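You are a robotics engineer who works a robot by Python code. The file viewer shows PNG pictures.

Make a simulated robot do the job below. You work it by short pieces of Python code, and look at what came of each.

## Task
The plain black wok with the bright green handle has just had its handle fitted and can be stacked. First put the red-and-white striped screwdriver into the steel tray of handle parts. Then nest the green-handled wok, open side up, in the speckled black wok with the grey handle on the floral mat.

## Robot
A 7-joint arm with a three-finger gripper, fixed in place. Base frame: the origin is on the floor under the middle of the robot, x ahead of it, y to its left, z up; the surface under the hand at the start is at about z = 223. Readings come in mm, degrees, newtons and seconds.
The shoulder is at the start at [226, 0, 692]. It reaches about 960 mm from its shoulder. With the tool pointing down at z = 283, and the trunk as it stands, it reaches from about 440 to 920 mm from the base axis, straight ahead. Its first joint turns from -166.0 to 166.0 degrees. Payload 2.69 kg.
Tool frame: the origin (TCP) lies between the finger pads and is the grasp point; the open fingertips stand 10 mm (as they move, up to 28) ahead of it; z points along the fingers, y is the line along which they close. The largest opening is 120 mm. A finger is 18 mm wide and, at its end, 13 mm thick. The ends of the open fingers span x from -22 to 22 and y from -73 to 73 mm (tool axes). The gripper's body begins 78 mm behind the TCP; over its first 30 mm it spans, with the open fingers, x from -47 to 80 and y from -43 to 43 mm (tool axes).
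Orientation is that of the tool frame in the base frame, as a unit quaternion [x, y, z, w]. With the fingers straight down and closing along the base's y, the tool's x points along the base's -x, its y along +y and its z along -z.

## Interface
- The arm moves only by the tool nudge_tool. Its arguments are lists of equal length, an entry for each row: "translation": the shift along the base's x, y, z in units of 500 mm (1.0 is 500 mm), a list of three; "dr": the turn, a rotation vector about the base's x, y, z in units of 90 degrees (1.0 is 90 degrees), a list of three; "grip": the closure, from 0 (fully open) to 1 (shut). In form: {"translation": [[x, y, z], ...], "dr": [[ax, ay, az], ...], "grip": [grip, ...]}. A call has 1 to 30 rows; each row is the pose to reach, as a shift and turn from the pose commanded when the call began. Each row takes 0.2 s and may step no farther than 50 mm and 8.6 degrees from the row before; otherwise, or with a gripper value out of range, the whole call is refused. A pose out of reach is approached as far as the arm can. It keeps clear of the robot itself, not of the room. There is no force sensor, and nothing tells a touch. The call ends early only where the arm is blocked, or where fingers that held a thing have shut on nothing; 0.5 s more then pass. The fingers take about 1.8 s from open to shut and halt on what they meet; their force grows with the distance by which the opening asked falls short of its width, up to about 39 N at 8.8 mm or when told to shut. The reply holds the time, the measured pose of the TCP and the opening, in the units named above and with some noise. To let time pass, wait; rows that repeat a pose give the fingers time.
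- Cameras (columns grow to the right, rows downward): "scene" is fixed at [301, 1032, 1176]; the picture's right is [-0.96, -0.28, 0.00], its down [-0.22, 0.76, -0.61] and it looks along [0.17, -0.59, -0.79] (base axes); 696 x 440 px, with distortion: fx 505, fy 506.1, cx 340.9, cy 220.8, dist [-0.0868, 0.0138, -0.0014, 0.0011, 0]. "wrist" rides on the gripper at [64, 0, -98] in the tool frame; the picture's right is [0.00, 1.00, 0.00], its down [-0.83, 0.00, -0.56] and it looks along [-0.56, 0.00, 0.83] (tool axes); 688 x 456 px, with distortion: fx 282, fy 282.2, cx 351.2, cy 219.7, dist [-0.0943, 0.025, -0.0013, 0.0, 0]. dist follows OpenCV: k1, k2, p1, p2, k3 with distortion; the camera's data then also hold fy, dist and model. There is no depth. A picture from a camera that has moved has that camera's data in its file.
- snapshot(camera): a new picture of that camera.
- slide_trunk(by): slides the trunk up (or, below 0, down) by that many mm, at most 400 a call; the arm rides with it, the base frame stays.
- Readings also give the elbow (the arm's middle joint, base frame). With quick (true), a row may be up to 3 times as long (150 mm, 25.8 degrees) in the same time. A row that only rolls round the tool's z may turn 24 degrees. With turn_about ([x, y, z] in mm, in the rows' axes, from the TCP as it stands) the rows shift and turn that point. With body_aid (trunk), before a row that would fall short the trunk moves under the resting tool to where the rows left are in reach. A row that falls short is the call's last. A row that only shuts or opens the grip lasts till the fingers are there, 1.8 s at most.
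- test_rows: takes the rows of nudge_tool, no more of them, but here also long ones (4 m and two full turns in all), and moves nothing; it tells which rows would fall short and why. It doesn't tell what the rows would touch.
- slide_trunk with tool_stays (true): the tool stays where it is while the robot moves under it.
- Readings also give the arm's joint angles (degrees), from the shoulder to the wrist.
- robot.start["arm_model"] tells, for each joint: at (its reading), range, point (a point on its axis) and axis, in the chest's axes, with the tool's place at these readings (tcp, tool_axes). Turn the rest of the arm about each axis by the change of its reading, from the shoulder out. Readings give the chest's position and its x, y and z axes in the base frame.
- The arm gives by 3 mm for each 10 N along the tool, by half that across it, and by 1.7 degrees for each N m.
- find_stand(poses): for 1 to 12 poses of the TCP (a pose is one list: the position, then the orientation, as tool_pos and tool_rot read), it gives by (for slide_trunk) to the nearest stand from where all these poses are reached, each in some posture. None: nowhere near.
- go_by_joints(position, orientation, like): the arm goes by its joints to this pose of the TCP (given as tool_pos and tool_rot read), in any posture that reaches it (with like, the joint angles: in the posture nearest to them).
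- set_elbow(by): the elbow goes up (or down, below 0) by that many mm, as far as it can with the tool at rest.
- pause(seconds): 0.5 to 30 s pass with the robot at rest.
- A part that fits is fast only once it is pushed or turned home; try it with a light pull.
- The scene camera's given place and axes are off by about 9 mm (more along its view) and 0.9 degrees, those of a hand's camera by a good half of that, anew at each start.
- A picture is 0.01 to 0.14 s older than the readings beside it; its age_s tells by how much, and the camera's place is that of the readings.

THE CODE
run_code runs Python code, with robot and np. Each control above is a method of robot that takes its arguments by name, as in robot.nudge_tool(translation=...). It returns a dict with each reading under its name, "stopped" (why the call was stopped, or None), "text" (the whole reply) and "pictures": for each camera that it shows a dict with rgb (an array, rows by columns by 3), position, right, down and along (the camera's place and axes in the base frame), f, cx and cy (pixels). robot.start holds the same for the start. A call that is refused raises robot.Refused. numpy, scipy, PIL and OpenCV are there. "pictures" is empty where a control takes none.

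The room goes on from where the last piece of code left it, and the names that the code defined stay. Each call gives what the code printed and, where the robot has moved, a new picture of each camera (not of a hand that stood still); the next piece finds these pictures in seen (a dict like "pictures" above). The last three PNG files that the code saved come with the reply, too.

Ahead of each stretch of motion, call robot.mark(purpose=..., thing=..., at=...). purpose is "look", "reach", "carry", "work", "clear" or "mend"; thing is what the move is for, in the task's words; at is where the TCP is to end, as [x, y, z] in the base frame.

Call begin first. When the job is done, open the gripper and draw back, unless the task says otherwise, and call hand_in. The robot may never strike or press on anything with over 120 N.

Request:
begin()

```text
The code runs in /workdir/runs/start0.
clock: 0.0
tool_pos: [251.3, 516.2, 690.9]
tool_rot: [-0.001, 1.0, -0.001, 0.0]
opening: 120.1
joint angles: [-40.2, 108.3, -73.4, 87.9, -71.6, 106.4, -46.5]
elbow: [464.3, 243.1, 814.5]
trunk travel left (down, up): [-269.0, 344.0]
chest position: [125.2, 1.4, 692.1]
chest axes: [[1.0, 0.0004, 0.0], [-0.0004, 1.0, 0.0], [0.0, 0.0, 1.0]]
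at 0 s; pictures: scene, wrist
```

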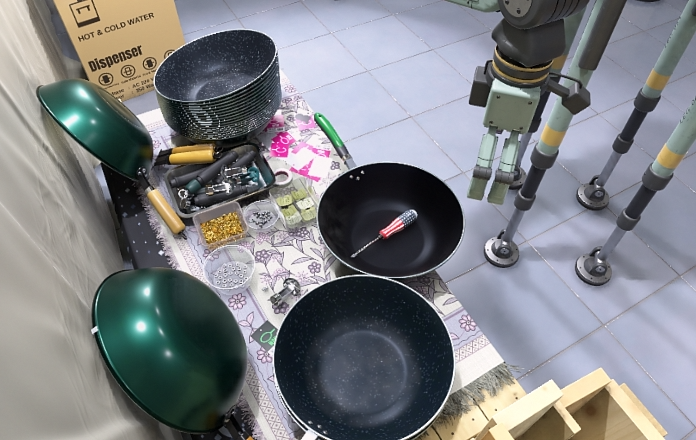

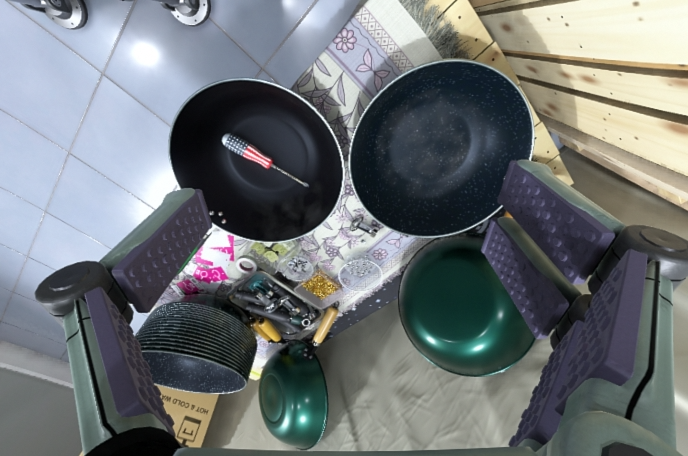

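```python
import cv2, json
from PIL import Image
S=robot.start
print(S.keys())
for k,v in S.items():
    if k!='pictures': print(k,v)
for c,p in S['pictures'].items():
    print(c,{k:v for k,v in p.items() if k!='rgb'})
    Image.fromarray(p['rgb']).resize((p['rgb'].shape[1]*2,p['rgb'].shape[0]*2),Image.LANCZOS).save(c+'0.png')
```

```text
dict_keys(['stopped', 'text', 'clock', 'tool_pos', 'tool_rot', 'opening', 'joint angles', 'elbow', 'trunk travel left (down, up)', 'chest position', 'chest axes', 'pictures', 'arm_model'])
stopped None
text clock: 0.0
tool_pos: [251.3, 516.2, 690.9]
tool_rot: [-0.001, 1.0, -0.001, 0.0]
opening: 120.1
joint angles: [-40.2, 108.3, -73.4, 87.9, -71.6, 106.4, -46.5]
elbow: [464.3, 243.1, 814.5]
trunk travel left (down, up): [-269.0, 344.0]
chest position: [125.2, 1.4, 692.1]
chest axes: [[1.0, 0.0004, 0.0], [-0.0004, 1.0, 0.0], [0.0, 0.0, 1.0]]
clock 0.0
tool_pos [251.3, 516.2, 690.9]
tool_rot [-0.001, 1.0, -0.001, 0.0]
opening 120.1
joint angles [-40.2, 108.3, -73.4, 87.9, -71.6, 106.4, -46.5]
elbow [464.3, 243.1, 814.5]
trunk travel left (down, up) [-269.0, 344.0]
chest position [125.2, 1.4, 692.1]
chest axes [[1.0, 0.0004, 0.0], [-0.0004, 1.0, 0.0], [0.0, 0.0, 1.0]]
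arm_model {'at': [-40.23, 108.26, -73.41, 87.92, -71.56, 106.38, -46.54], 'range': [[-164.0, 164.0], [-66.0, 124.0], [-147.0, 147.0], [2.0, 147.0], [-164.0, 164.0], [-115.0, 115.0], [-172.0, 172.0]], 'point': [[100.0, 0.0, 100.0], [100.0, 0.0, 0.0], [178.3, 66.2, 33.8], [336.7, 244.6, 122.4], [287.1, 345.5, 165.6], [125.4, 515.8, 234.7], [125.4, 515.8, 164.7]], 'axis': [[0.0, 0.0, -1.0], [0.6459, -0.7634, 0.0], [0.725, 0.6133, 0.3134], [-0.0449, -0.412, 0.9101], [-0.6605, 0.6957, 0.2824], [-0.7252, -0.6885, 0.0001], [-0.0003, 0.0001, -1.0]], 'slides': [False, False, False, False, False, False, False], 'tcp': [125.4, 515.8, -0.7], 'tool_axes': [[-1.0, -0.0008, 0.0003], [-0.0008, 1.0, 0.0001], [-0.0003, 0.0001, -1.0]]}
scene {'position': array([ 301., 1032., 1176.]), 'right': array([-0.96  , -0.2801,  0.    ]), 'down': array([-0.2215,  0.7593, -0.6119]), 'along': array([ 0.1714, -0.5874, -0.7909]), 'f': 505.0, 'cx': 340.9, 'cy': 220.8, 'fy': 506.1, 'dist': array([-0.0868,  0.0138, -0.0014,  0.0011,  0.    ]), 'model': 'radial', 'age_s': 0.089}
wrist {'position': array([187.3, 514.7, 789.7]), 'right': array([-7.3e-03,  1.0e+00,  3.0e-04]), 'down': array([0.8313, 0.0059, 0.5558]), 'along': array([ 0.5558,  0.0044, -0.8313]), 'f': 282.0, 'cx': 351.2, 'cy': 219.7, 'fy': 282.2, 'dist': array([-0.0943,  0.025 , -0.0013,  0.    ,  0.    ]), 'model': 'radial', 'age_s': 0.093}
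at 0 s; pictures: scene0.png, wrist0.png
```

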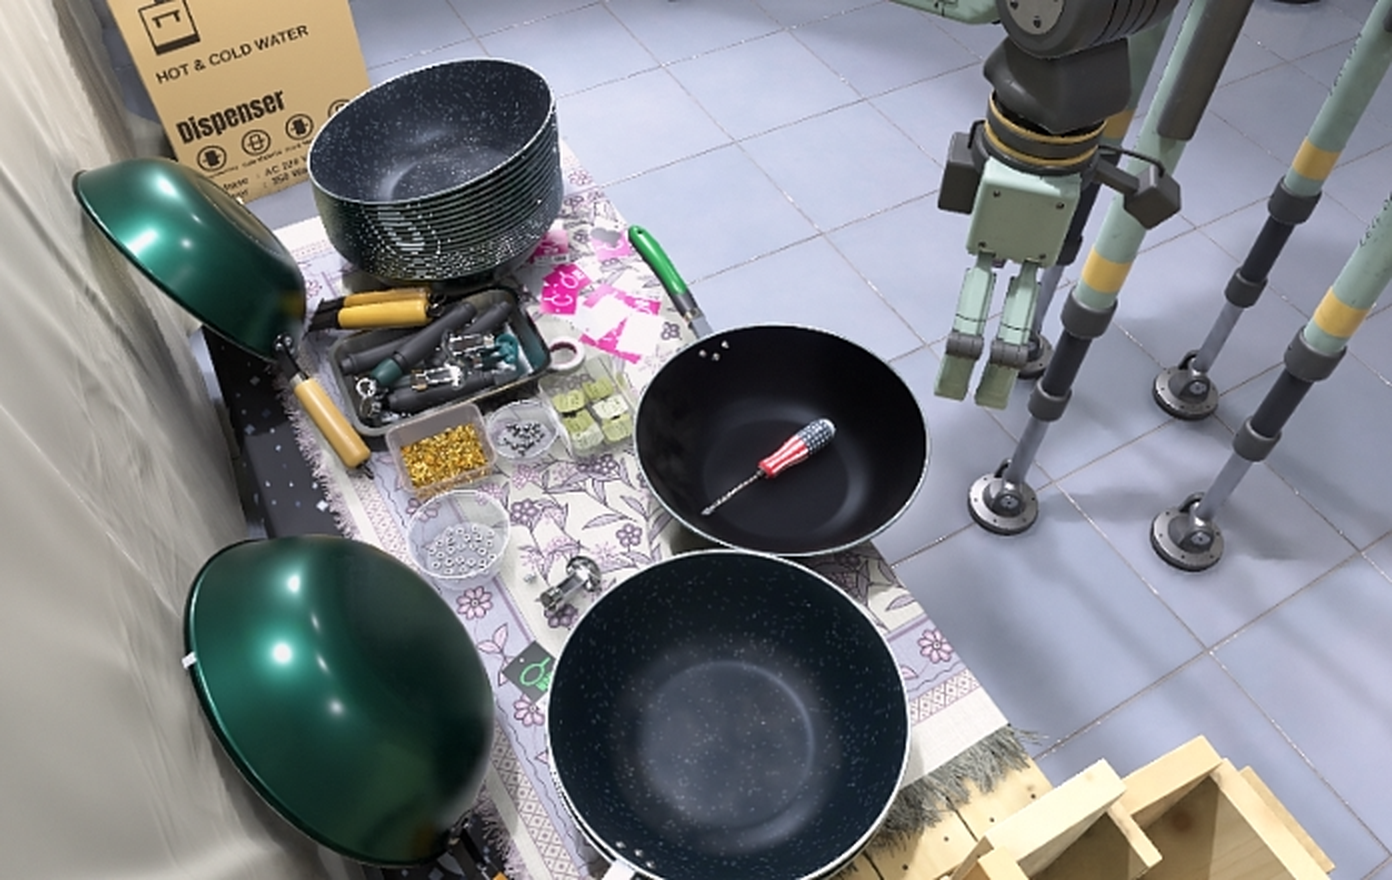

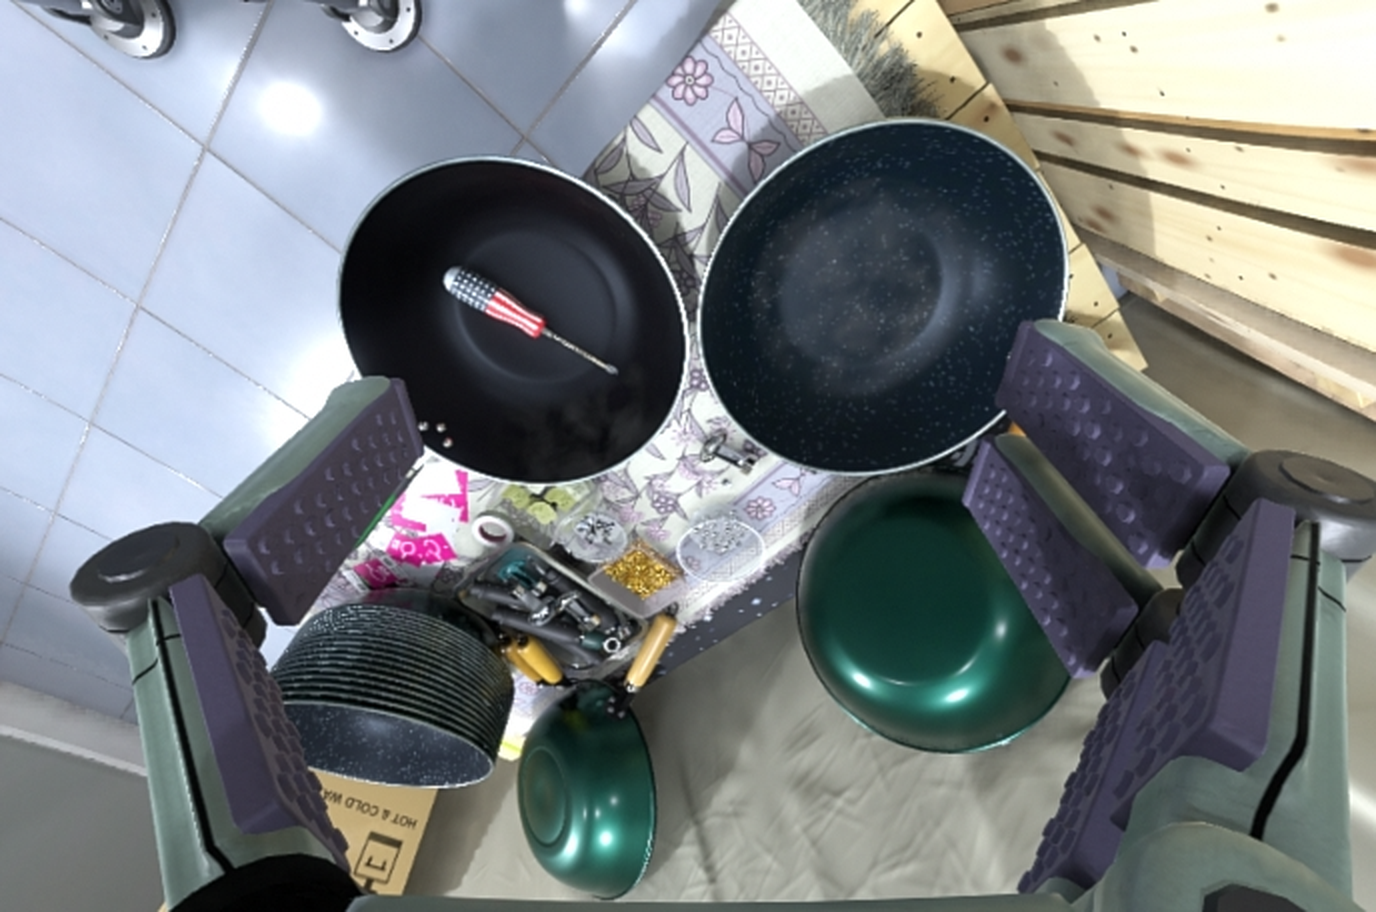

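```python
from scipy.spatial.transform import Rotation as R
from scipy.optimize import least_squares
def KD(p):
    return np.array([[p['f'],0,p['cx']],[0,p['fy'],p['cy']],[0,0,1.]]),np.array(p['dist'],float)
def RM(p):
    M=np.array([p['right'],p['down'],p['along']],float)
    u,s,vt=np.linalg.svd(M); return u@vt
def ray(p,uv):
    K,D=KD(p)
    x=cv2.undistortPointsIter(np.array([[uv]],float),K,D,None,None,(3,100,1e-9))[0,0]
    d=RM(p).T@np.array([x[0],x[1],1]); return np.array(p['position'],float),d/np.linalg.norm(d)
def proj(p,X):
    K,D=KD(p); X=np.atleast_2d(np.array(X,float))
    Xc=(X-p['position'])@RM(p).T
    return cv2.projectPoints(Xc,np.zeros(3),np.zeros(3),K,D)[0][:,0]
def onz(p,uv,z):
    o,d=ray(p,uv); return o+d*(z-o[2])/d[2]
def tri(*obs):
    A=np.zeros((3,3));b=np.zeros(3);rs=[]
    for p,uv in obs:
        o,d=ray(p,uv);M=np.eye(3)-np.outer(d,d);A+=M;b+=M@o;rs.append((o,M))
    X=np.linalg.solve(A,b)
    return X.round(1),[round(float(np.linalg.norm(M@(X-o))),1) for o,M in rs]
def crop(p,box,s,name,gamma=1.0,grid=20,pts=None):
    x0,y0,x1,y1=box
    im=p['rgb'][y0:y1,x0:x1]
    im=(255*(im/255.)**gamma).astype(np.uint8)
    im=cv2.resize(im,None,fx=s,fy=s,interpolation=cv2.INTER_CUBIC)
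    if grid:
        for x in range((x0//grid+1)*grid,x1,grid):
            X=int((x-x0+.5)*s);cv2.line(im,(X,0),(X,8),(255,255,0),1);cv2.putText(im,str(x),(X-12,20),0,.4,(255,255,0),1)
        for y in range((y0//grid+1)*grid,y1,grid):
            Y=int((y-y0+.5)*s);cv2.line(im,(0,Y),(8,Y),(255,255,0),1);cv2.putText(im,str(y),(10,Y+4),0,.4,(255,255,0),1)
        for x in range((x0//grid+1)*grid,x1,grid):
            for y in range((y0//grid+1)*grid,y1,grid):
                cv2.circle(im,(int((x-x0+.5)*s),int((y-y0+.5)*s)),1,(255,255,0),-1)
    if pts is not None:
        for u,v in pts:
            if np.isfinite(u) and abs(u)<5000 and abs(v)<5000: cv2.circle(im,(int((u-x0+.5)*s),int((v-y0+.5)*s)),2,(255,0,0),-1)
    Image.fromarray(im).save(name)
sc0=S['pictures']['scene'];w0=S['pictures']['wrist']
crop(sc0,(300,100,480,290),6,'a.png',.7)
crop(w0,(160,70,360,260),6,'b.png',.7)
crop(sc0,(140,120,330,260),7,'c.png',.7)
```

```text
at 0 s; pictures: a.png, b.png, c.png
```

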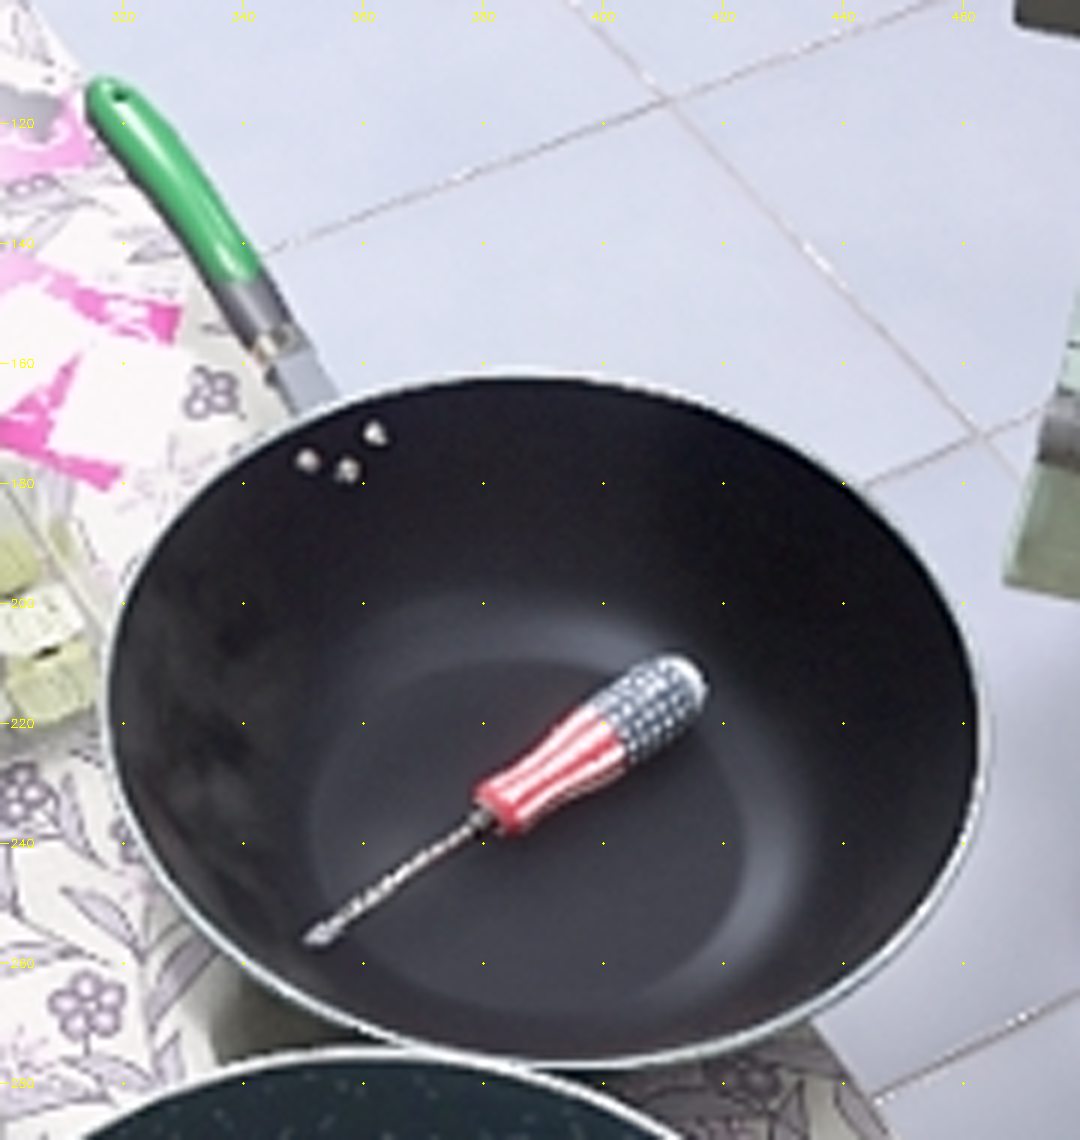

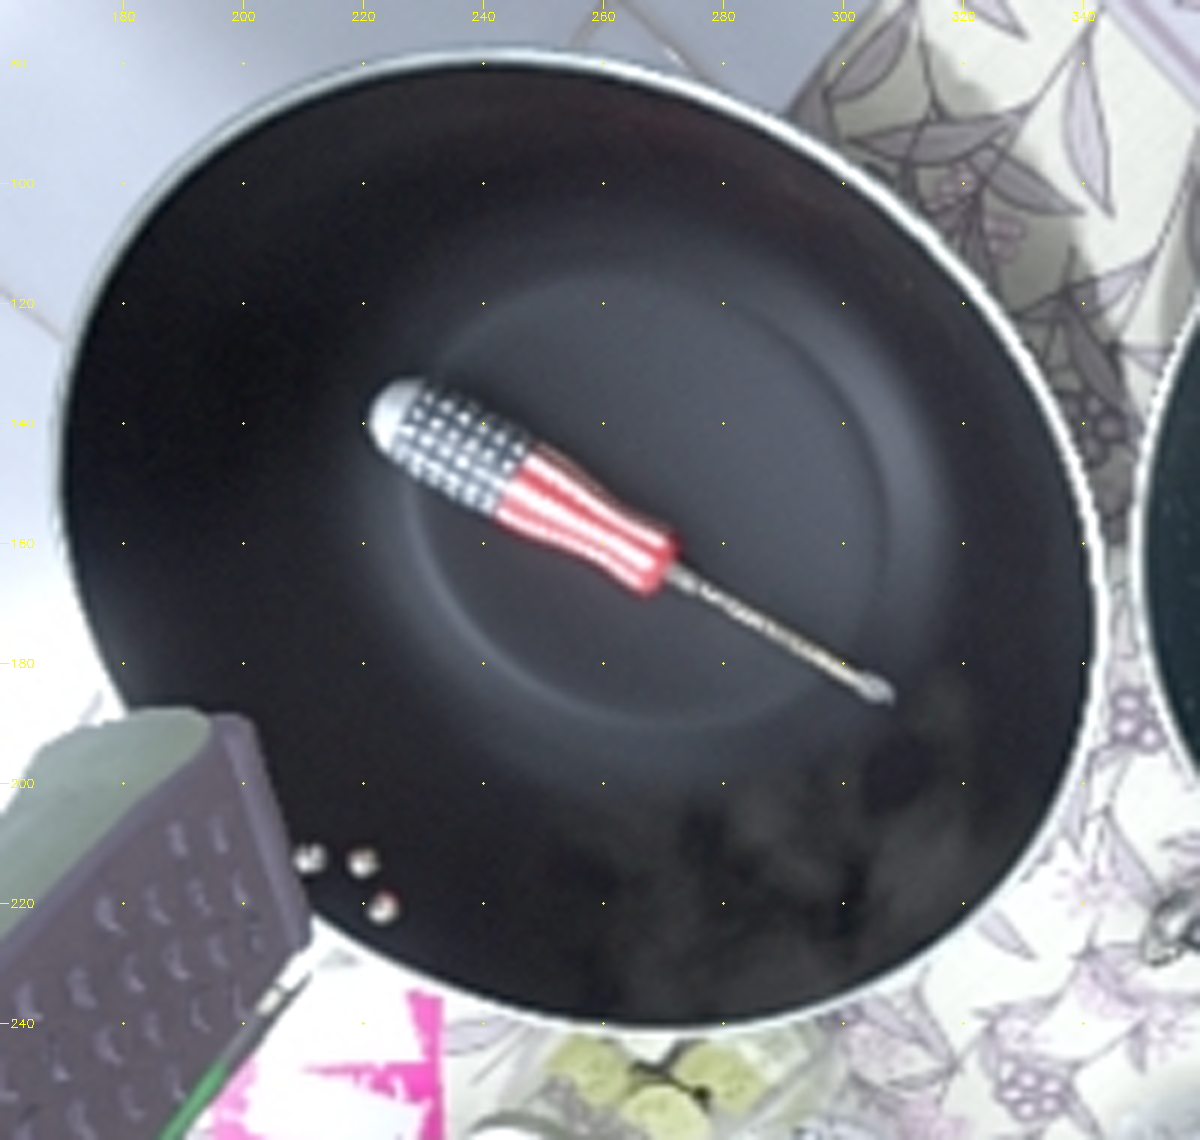

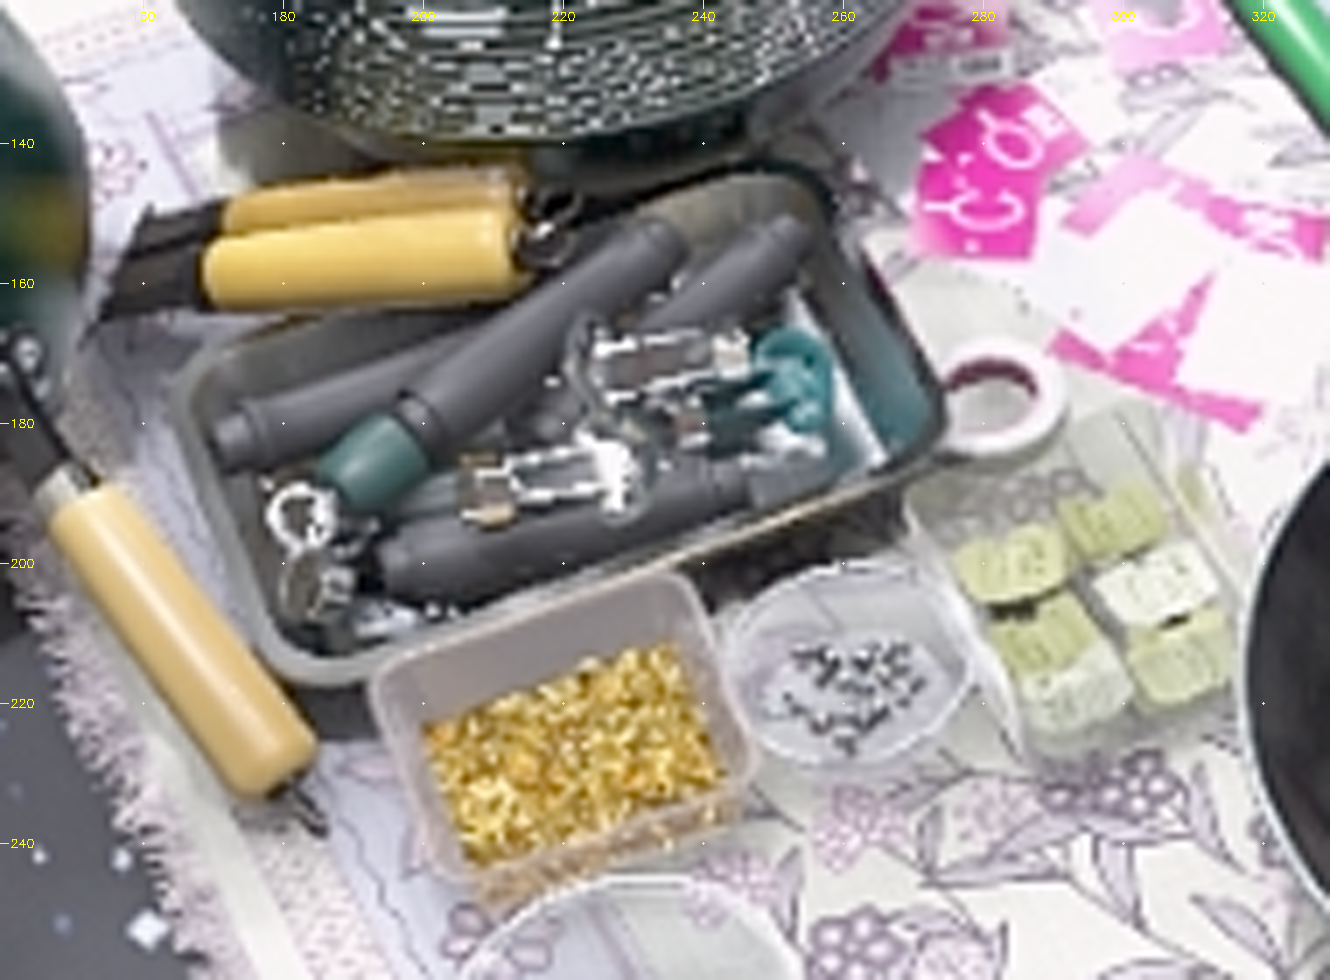

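```python
pairs={'sd tip':((350.3,256.8),(308,185.7)),'sd neck':((381.2,235.3),(270.7,164.5)),'sd mid':((400,221.8),(245.3,149.5)),'sd butt':((415.3,210.8),(222,136.7)),
'riv1':((350.7,176),(223.3,220.8)),'riv2':((357.3,177.7),(219.8,213)),'riv3':((361.8,171.7),(211.2,212.5))}
for k,(a,b) in pairs.items(): print(k,tri((sc0,a),(w0,b)))
crop(w0,(190,230,400,370),6,'a.png',.7)
crop(w0,(330,30,580,260),5,'b.png',.7)
crop(sc0,(230,260,520,440),4,'c.png',.7)
```

```text
sd tip (array([458.9, 426.9, 245.1]), [5.3, 5.3])
sd neck (array([406.4, 355.9, 253.3]), [5.8, 5.8])
sd mid (array([372.7, 311.2, 259.1]), [5.3, 5.3])
sd butt (array([345.2, 272.2, 262.9]), [5.6, 5.6])
riv1 (array([504.5, 257.4, 316.8]), [4.1, 4.1])
riv2 (array([490.5, 250.6, 308.7]), [4.4, 4.4])
riv3 (array([483. , 238.6, 318.9]), [4.3, 4.3])
at 0 s; pictures: a.png, b.png, c.png
```

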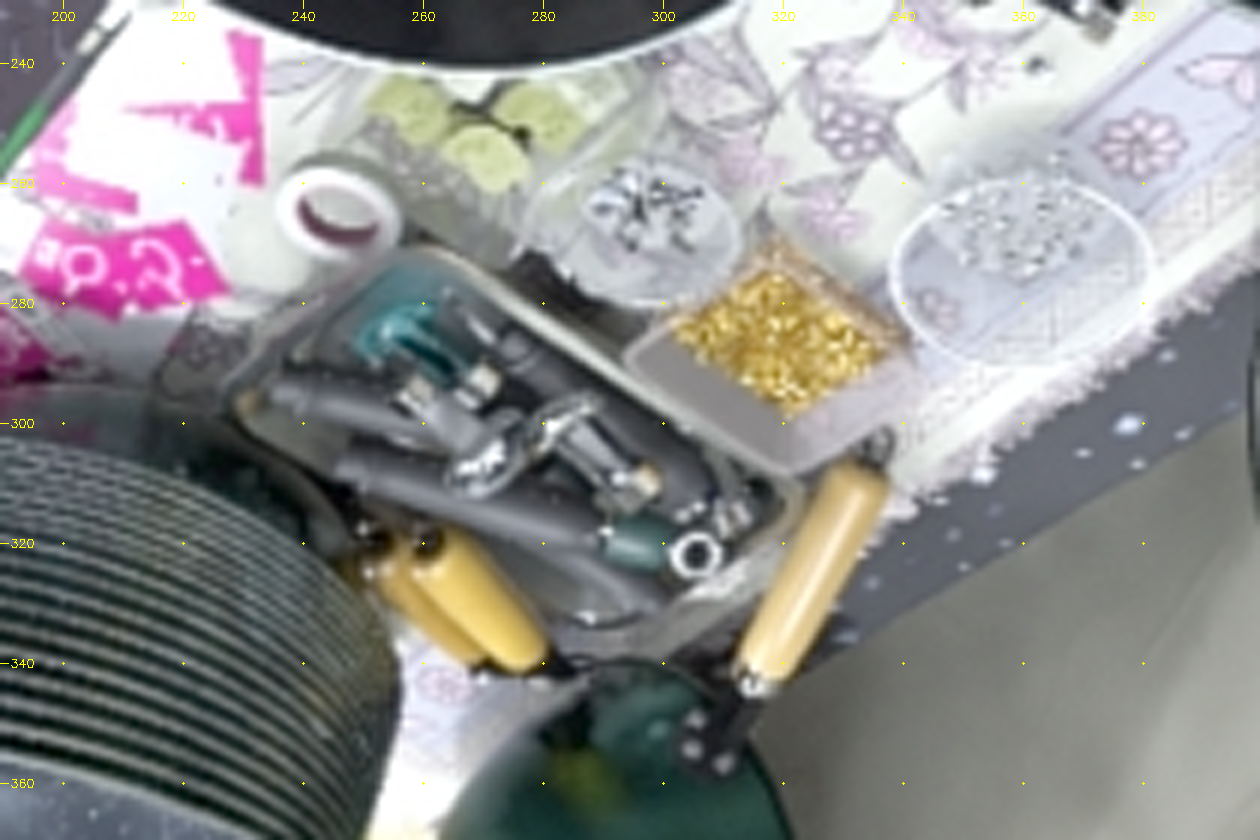

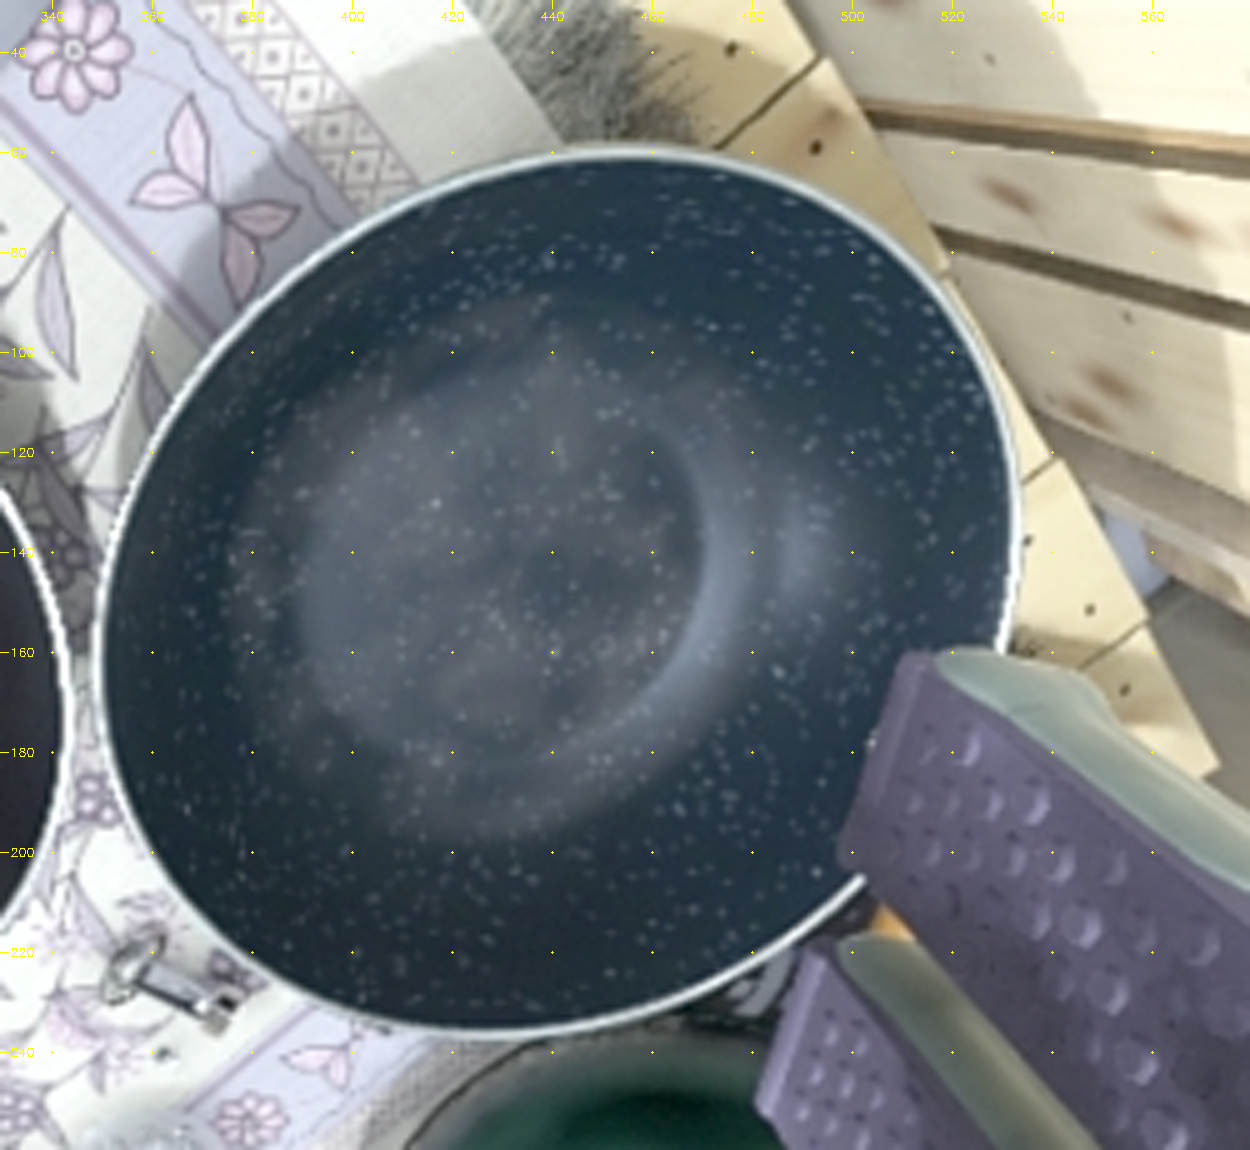

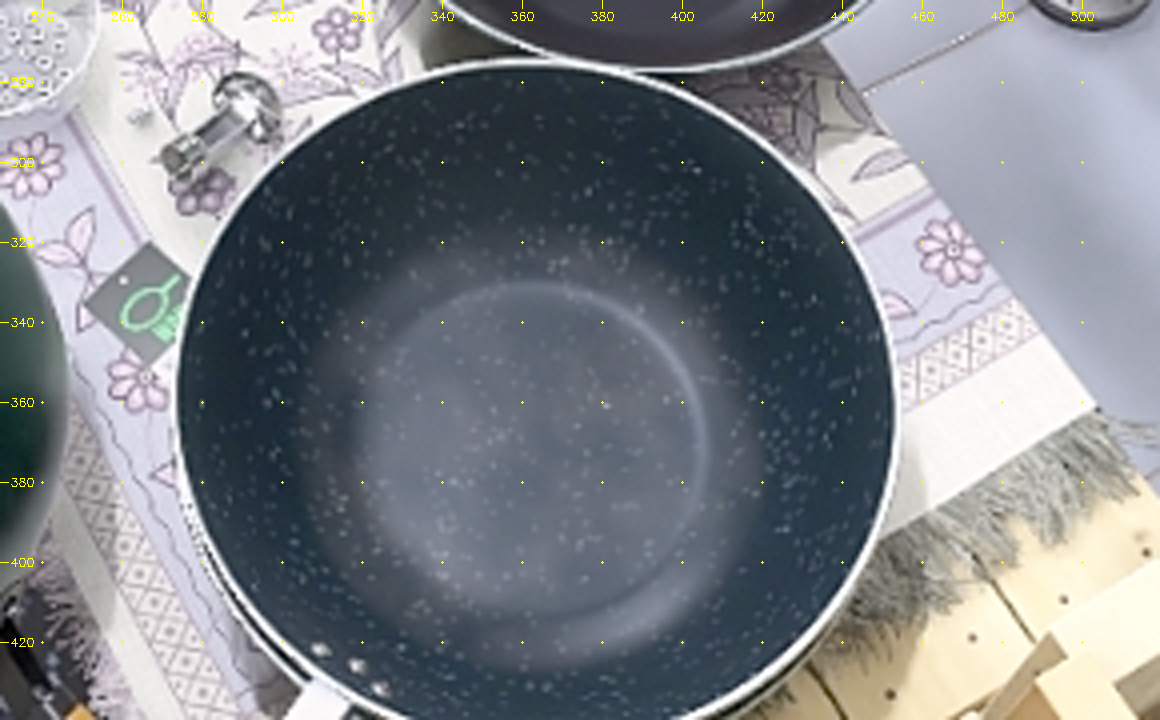

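```python
from scipy.ndimage import map_coordinates
def circ(c,r,n=(0,0),th=None):
    if th is None: th=np.linspace(0,2*np.pi,120,endpoint=False)
    P=np.c_[r*np.cos(th),r*np.sin(th),0*th]
    return R.from_rotvec([n[0],n[1],0]).apply(P)+c
def inner_edge(p,cuv,rmin,rmax,angs,thr=110):
    g=p['rgb'].astype(float).mean(2);out=[]
    for a in np.radians(angs):
        r=np.arange(rmin,rmax,.1);u=cuv[0]+r*np.cos(a);v=cuv[1]+r*np.sin(a)
        val=map_coordinates(g,[v,u],order=1)
        i=np.argmax(val>thr)
        if val[i]>thr and i>0: out.append((u[i],v[i]))
    return np.array(out)
eA_s=inner_edge(sc0,(391,219),52,90,[a for a in range(0,360,6) if not(125<a<150 or 215<a<250)])
eA_w=inner_edge(w0,(257,160),65,100,[a for a in range(0,360,6) if not(110<a<165)])
eB_s=inner_edge(sc0,(364,362),75,100,[a for a in range(0,360,6) if not(60<a<140)],130)
eB_w=inner_edge(w0,(441,148),75,110,[a for a in range(0,360,6) if not(3<a<50)],130)
def fitc(obs,x0,fixtilt=True):
    def res(x):
        out=[]
        for p,e in obs:
            n=R.from_rotvec([x[4],x[5],0]).apply([0,0,1])
            for uv in e:
                o,d=ray(p,uv);t=((x[:3]-o)@n)/(d@n);out.append(np.linalg.norm(o+t*d-x[:3])-x[3])
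        if fixtilt: out+= [x[4]*1e5,x[5]*1e5]
        return out
    r=least_squares(res,list(x0)+[0,0],loss='soft_l1');return r.x.round(3),np.std(r.fun).round(2)
print(fitc([(sc0,eA_s),(w0,eA_w)],[400,350,330,150]))
print(fitc([(sc0,eB_s),(w0,eB_w)],[380,670,330,150]))
for z in (310,320,330,340,350):
  for nm,p,e in (('As',sc0,eA_s),('Aw',w0,eA_w),('Bs',sc0,eB_s),('Bw',w0,eB_w)):
    P=np.array([onz(p,uv,z) for uv in e])[:,:2]
    r=least_squares(lambda x:np.linalg.norm(P-x[:2],axis=1)-x[2],[*P.mean(0),150],loss='soft_l1');print(z,nm,r.x.round(1),r.fun.std().round(2))
pairs2={'fl1':((467.5,322),(344.5,39.5)),'fl2':((236.5,300.7),(379.5,253.7)),'bit':((264,288.5),(362,240.3)),'fl3':((314,267),(332,251.5)),
'ring':((182.5,193),(305.5,321.8)),'tealcap':((192.5,187),(296,319.5)),'grey end1':((235,153.5),(246.5,306.5)),'grey end2':((253,152.5),(235.5,294.5)),'tape':((282,175),(246,265.5)),
'yel end':((213,155),(260.5,320)),'woodh end':((180,230.5),(334,307.5)),'pink':((287,156.3),(227.5,278))}
for k,(a,b) in pairs2.items(): print(k,tri((sc0,a),(w0,b)))
```

```text
(array([396.014, 345.469, 320.823, 156.64 ,  -0.   ,  -0.   ]), np.float64(4.48))
(array([369.307, 672.478, 334.815, 157.073,   0.   ,  -0.   ]), np.float64(3.88))
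310 As [390.4 341.1 158.9] 0.62
310 Aw [404.5 338.7 160.6] 0.29
310 Bs [365.3 666.5 162.4] 0.19
310 Bw [381.9 679.8 166.5] 0.59
320 As [389.4 349.1 157.1] 0.61
320 Aw [400.  342.4 157.2] 0.28
320 Bs [364.6 670.7 160.6] 0.19
320 Bw [377.9 676.3 163. ] 0.58
330 As [388.3 357.1 155.3] 0.6
330 Aw [395.4 346.  153.9] 0.28
330 Bs [363.8 675.  158.7] 0.18
330 Bw [373.8 672.9 159.6] 0.57
340 As [387.3 365.1 153.4] 0.6
340 Aw [390.9 349.7 150.5] 0.27
340 Bs [363.1 679.2 156.8] 0.18
340 Bw [369.8 669.4 156.1] 0.55
350 As [386.3 373.  151.6] 0.59
350 Aw [386.4 353.4 147.2] 0.26
350 Bs [362.4 683.4 154.9] 0.18
350 Bw [365.7 666.  152.6] 0.54
fl1 (array([185.2, 504.6, 223.1]), [5.3, 5.3])
fl2 (array([662.4, 594. , 230.4]), [4.2, 4.2])
bit (array([618.3, 548. , 229.4]), [5.4, 5.4])
fl3 (array([524. , 504.3, 348. ]), [37.3, 37.3])
ring (array([879.5, 389.9, 282.9]), [3.8, 3.8])
tealcap (array([865.4, 365.2, 284.3]), [5.5, 5.5])
grey end1 (array([812.4, 232.9, 284.2]), [5.6, 5.6])
grey end2 (array([775.5, 207.2, 273.7]), [5.9, 5.9])
tape (array([682. , 250.6, 259.6]), [3.8, 3.8])
yel end (array([854.1, 267.1, 298.3]), [4.2, 4.2])
woodh end (array([853.1, 471.9, 250.8]), [4.2, 4.2])
pink (array([674.1, 225. , 308.5]), [8.3, 8.3])
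at 0 s; pictures: none, as the robot has not moved
```

```python
for k,(a,b) in {'c1':((165,174),(292,340)),'c2':((253,143),(227,296)),'c3':((275,182),(258,271)),'c4':((183,217),(324,312))}.items(): print(k,tri((sc0,a),(w0,b)),onz(sc0,a,275).round(),onz(w0,b,275).round())
# stack top rim
es=np.array([(154,80),(162,62),(180,45),(205,33),(235,29),(260,33),(276,46),(275,60),(262,77),(240,91),(210,100),(180,101),(160,93)],float)
ew=np.array([(145,352),(175,351),(205,356),(230,366),(246,380),(240,390),(215,393),(180,390),(158,384)],float)
print(fitc([(sc0,es),(w0,ew)],[800,100,450,157],False))
for z in (350,370,390,410): print(z,onz(sc0,(317,113),z).round(),onz(sc0,(339.5,146),z-25).round())
# motion helpers
cmdP=np.array([250.9,516.5,691.2]); cmdR=R.from_quat([0,1,0,0])
Rdown=R.from_quat([0,1,0,0])
def Rz(a): return R.from_euler('z',a,degrees=True)
from scipy.spatial.transform import Slerp
from scipy.interpolate import PchipInterpolator
cmdG=0.0
def plan(wps,vmax=38,wmax=7,n=None,ease=True):
    P=[cmdP]+[np.array(w[0],float) for w in wps];Q=[cmdR]+[w[1] for w in wps];G=[cmdG]+[w[2] for w in wps]
    seg=[max(np.linalg.norm(P[i+1]-P[i])/vmax,np.degrees((Q[i+1]*Q[i].inv()).magnitude())/wmax,1e-2) for i in range(len(wps))]
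    s=np.r_[0,np.cumsum(seg)]
    if n is None: n=int(np.clip(np.ceil(s[-1]*1.25)+1,2,30))
    t=np.linspace(0,1,n+1)
    v=np.minimum(1,np.minimum((np.arange(n)+1)/3.,(n-np.arange(n))/3.5)) if ease else np.ones(n)
    u=np.minimum(np.cumsum(v)/v.sum()*s[-1],s[-1])
    rv=np.array([(q*cmdR.inv()).as_rotvec() for q in Q])
    Pi=PchipInterpolator(s,np.array(P))(u);Ri=PchipInterpolator(s,rv)(u);Gi=np.interp(u,s,G)
    rows=dict(translation=((Pi-cmdP)/500).tolist(),dr=(np.degrees(Ri)/90).tolist(),grip=np.clip(Gi,0,1).tolist())
    return rows
log=[]
def show(r): print({k:r[k] for k in ('stopped','clock','tool_pos','tool_rot','opening','joint angles','elbow') if k in r})
def run(rows):
    global cmdP,cmdR,cmdG
    r=robot.nudge_tool(**rows)
    cmdP=cmdP+np.array(rows['translation'][-1])*500;cmdR=R.from_rotvec(np.radians(np.array(rows['dr'][-1])*90))*cmdR;cmdG=rows['grip'][-1]
    log.append(r);show(r)
    print('cmd',cmdP.round(1),'err',(np.array(r['tool_pos'])-cmdP).round(1),np.degrees((R.from_quat(r['tool_rot'])*cmdR.inv()).as_rotvec()).round(2))
    return r
rows=plan([([376,311,400],Rz(53.7)*Rdown,0.42)])
print(len(rows['grip']),robot.test_rows(**rows)['text'])
```

```text
c1 (array([945.9, 348.9, 295.2]), [9.7, 9.7]) [953. 345. 275.] [991. 333. 275.]
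c2 (array([787.8, 177.2, 272.1]), [3.0, 3.0]) [784. 184. 275.] [788. 176. 275.]
c3 (array([686. , 286.1, 272.8]), [5.6, 5.6]) [681. 294. 275.] [690. 282. 275.]
c4 (array([855.6, 443.6, 265.5]), [4.0, 4.0]) [846. 454. 275.] [849. 442. 275.]
(array([ 8.93268e+02,  1.06459e+02,  4.46599e+02,  1.53696e+02,
       -1.20000e-02,  1.45000e-01]), np.float64(4.34))
350 [632. 111. 350.] [552. 183. 325.]
370 [624. 133. 370.] [546. 203. 345.]
390 [616. 155. 390.] [541. 223. 365.]
410 [608. 178. 410.] [535. 243. 385.]
14 every row is in reach
at 0 s; pictures: scene, wrist
```

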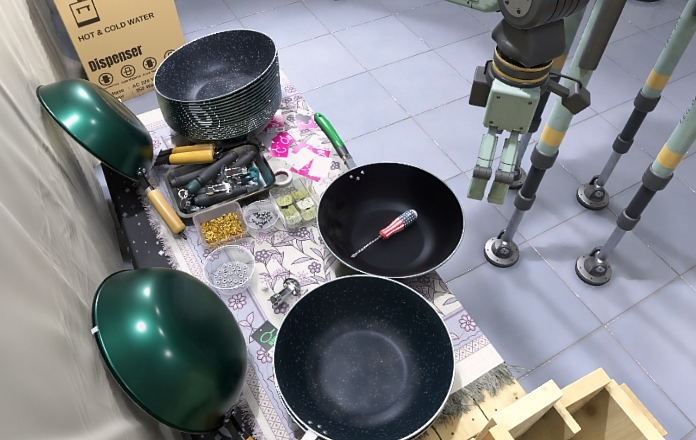

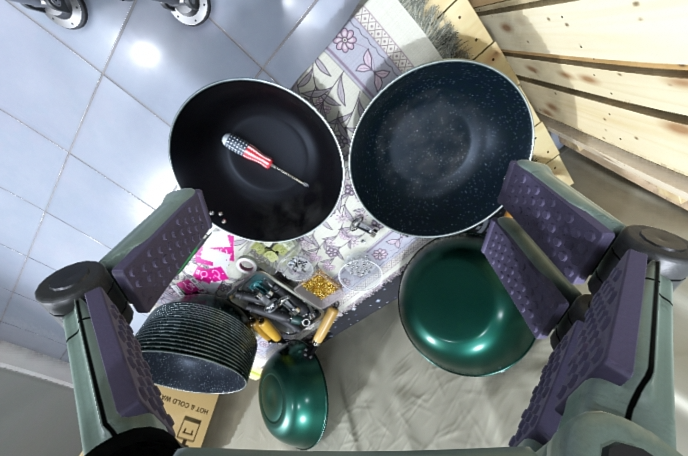

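```python
robot.mark(purpose='reach',thing='red-and-white striped screwdriver',at=[376,311,400])
r=run(rows)
```

```text
{'stopped': None, 'clock': 3.2, 'tool_pos': [378.0, 311.1, 397.9], 'tool_rot': [-0.451, 0.893, 0.0, -0.001], 'opening': 70.4, 'joint angles': [2.8, 86.1, -98.6, 133.2, -98.7, 86.4, -102.7], 'elbow': [586.4, 16.2, 662.6]}
cmd [376. 311. 400.] err [ 2.   0.1 -2.1] [-0.05  0.1  -0.11]
at 3 s; pictures: scene, wrist
```

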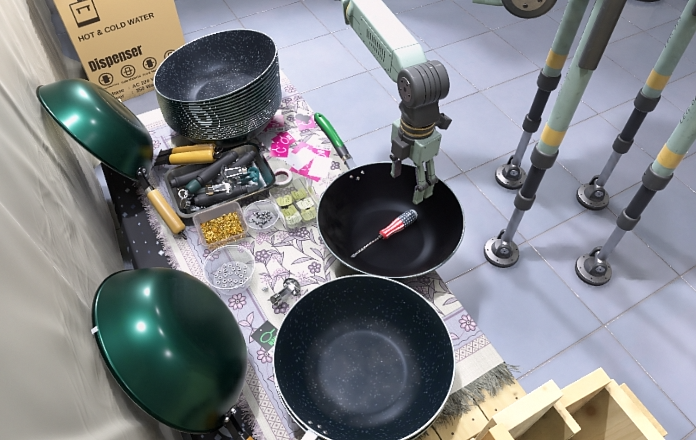

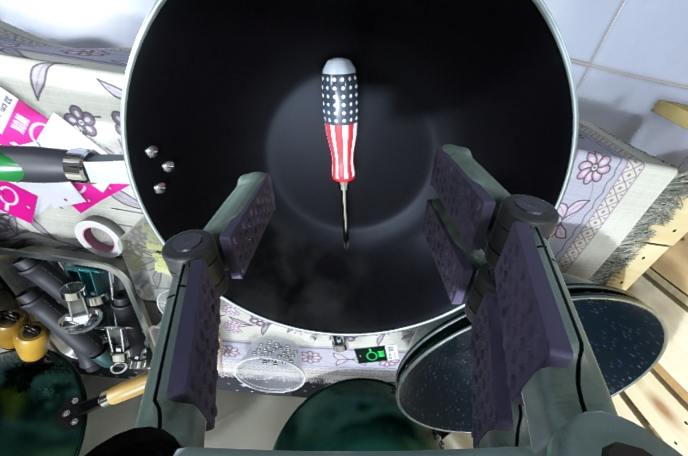

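```python
sc1=seen['scene'];w1=seen['wrist'];r1=r
print({k:v for k,v in w1.items() if k!='rgb'})
crop(w1,(250,40,450,260),5,'a.png',.7)
crop(w1,(0,120,230,420),4,'b.png',.7)
crop(sc1,(360,100,470,240),8,'c.png',.7)
s=robot.snapshot(camera='wrist');print(s['text'],{k:v for k,v in s['pictures']['wrist'].items() if k!='rgb'})
```

```text
{'position': array([337.9, 258.6, 497.4]), 'right': array([-0.8081,  0.5891,  0.0015]), 'down': array([0.4909, 0.6718, 0.5546]), 'along': array([ 0.3256,  0.449 , -0.8321]), 'f': 282.0, 'cx': 351.2, 'cy': 219.7, 'fy': 282.2, 'dist': array([-0.0943,  0.025 , -0.0013,  0.    ,  0.    ]), 'model': 'radial', 'age_s': 0.098}
taken {'position': array([337.9, 258.6, 497.4]), 'right': array([-0.8081,  0.5891,  0.0015]), 'down': array([0.4909, 0.6718, 0.5546]), 'along': array([ 0.3256,  0.449 , -0.8321]), 'f': 282.0, 'cx': 351.2, 'cy': 219.7, 'fy': 282.2, 'dist': array([-0.0943,  0.025 , -0.0013,  0.    ,  0.    ]), 'model': 'radial', 'age_s': 0.098}
at 3 s; pictures: a.png, b.png, c.png
```

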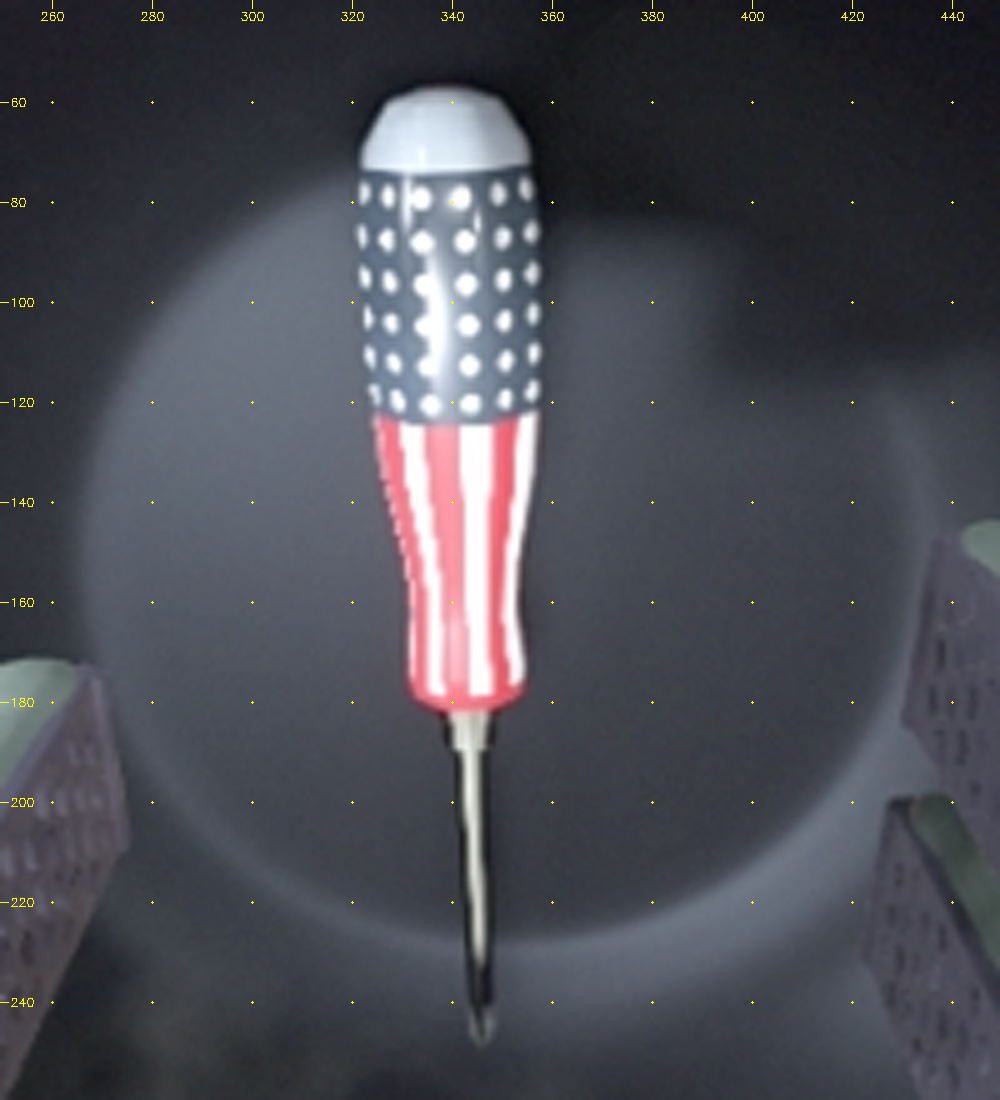

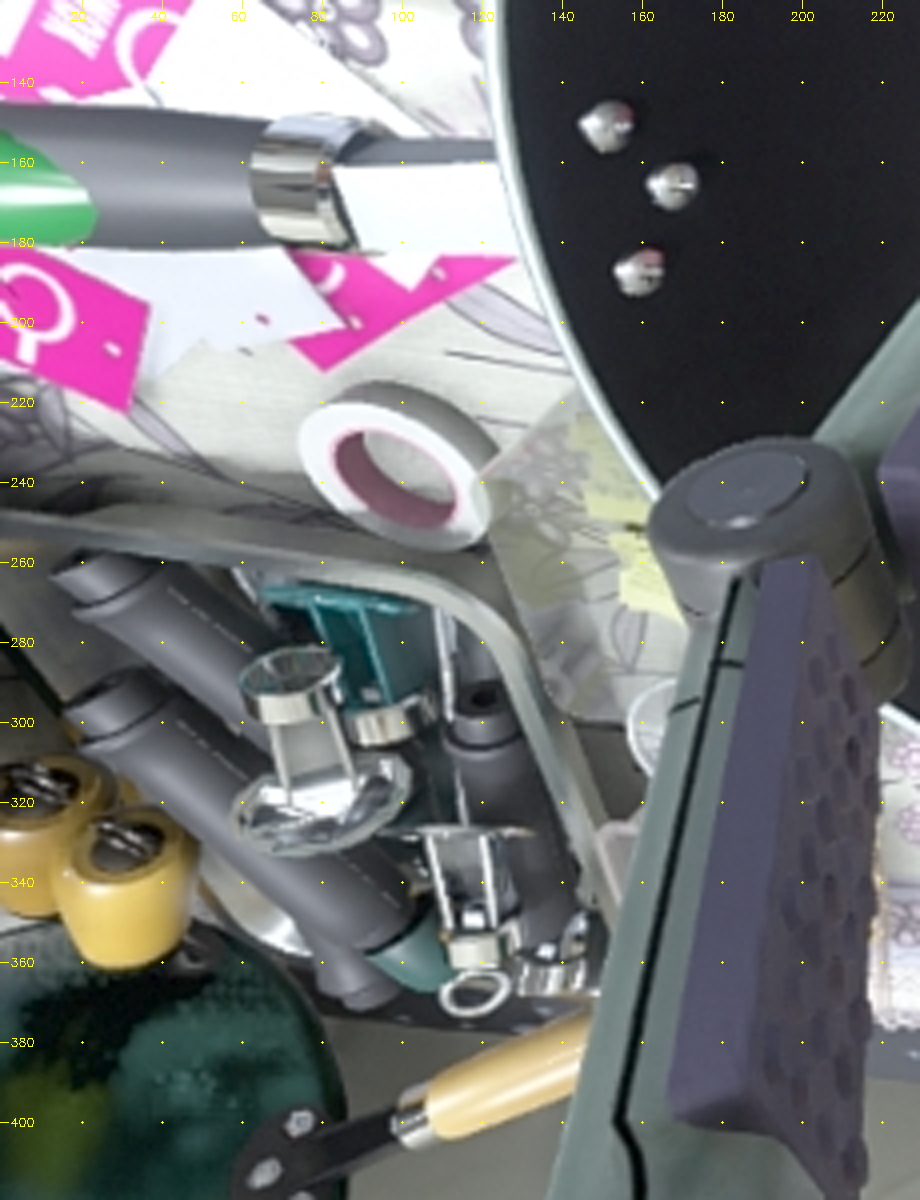

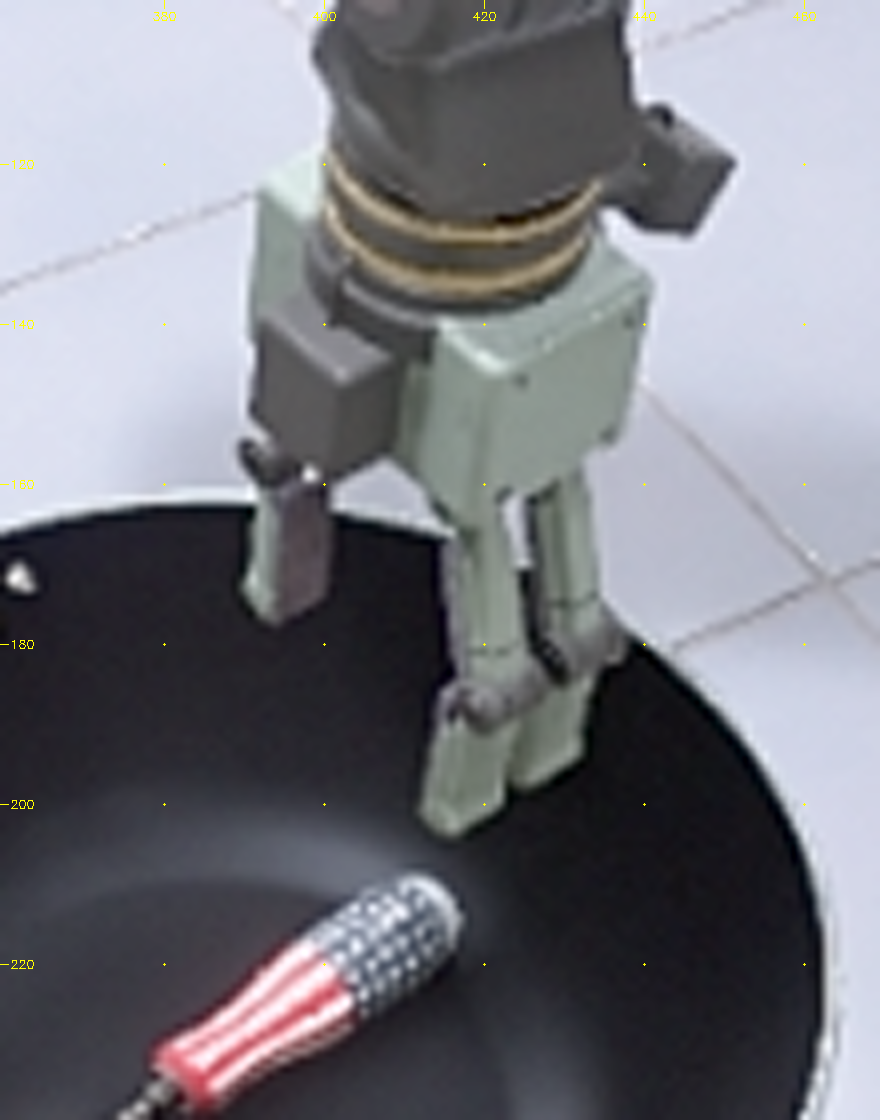

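```python
views={'s':sc0,'w0':w0,'w1':w1}
def corr(p,x):
    M=RM(p);q=dict(p);q['position']=np.array(p['position'])+M.T@x[:3]
    M2=R.from_rotvec(np.radians(x[3:6])).as_matrix()@M
    q['right'],q['down'],q['along']=M2;return q
def rect(p,z,x0,x1,y0,y1,res):
    X,Y=np.meshgrid(np.arange(x0,x1,res),np.arange(y1,y0,-res))
    P=np.c_[X.ravel(),Y.ravel(),np.full(X.size,z)]
    Xc=(P-p['position'])@RM(p).T
    uv=proj(p,P);uv[(Xc[:,2]<10)|(np.hypot(Xc[:,0],Xc[:,1])>1.9*Xc[:,2])]=-10
    uv=uv.reshape(*X.shape,2).astype(np.float32)
    return cv2.remap(p['rgb'],uv[...,0],uv[...,1],cv2.INTER_CUBIC)
Image.fromarray(np.hstack([rect(p,223,50,1000,50,900,1.5) for p in (sc0,w0,w1)])).save('a.png')
Image.fromarray(np.hstack([rect(p,0,-400,800,-600,600,2) for p in (sc0,w0,w1)])).save('b.png')
crop(w1,(540,20,688,280),5,'c.png',1)
```

```text
at 3 s; pictures: a.png, b.png, c.png
```

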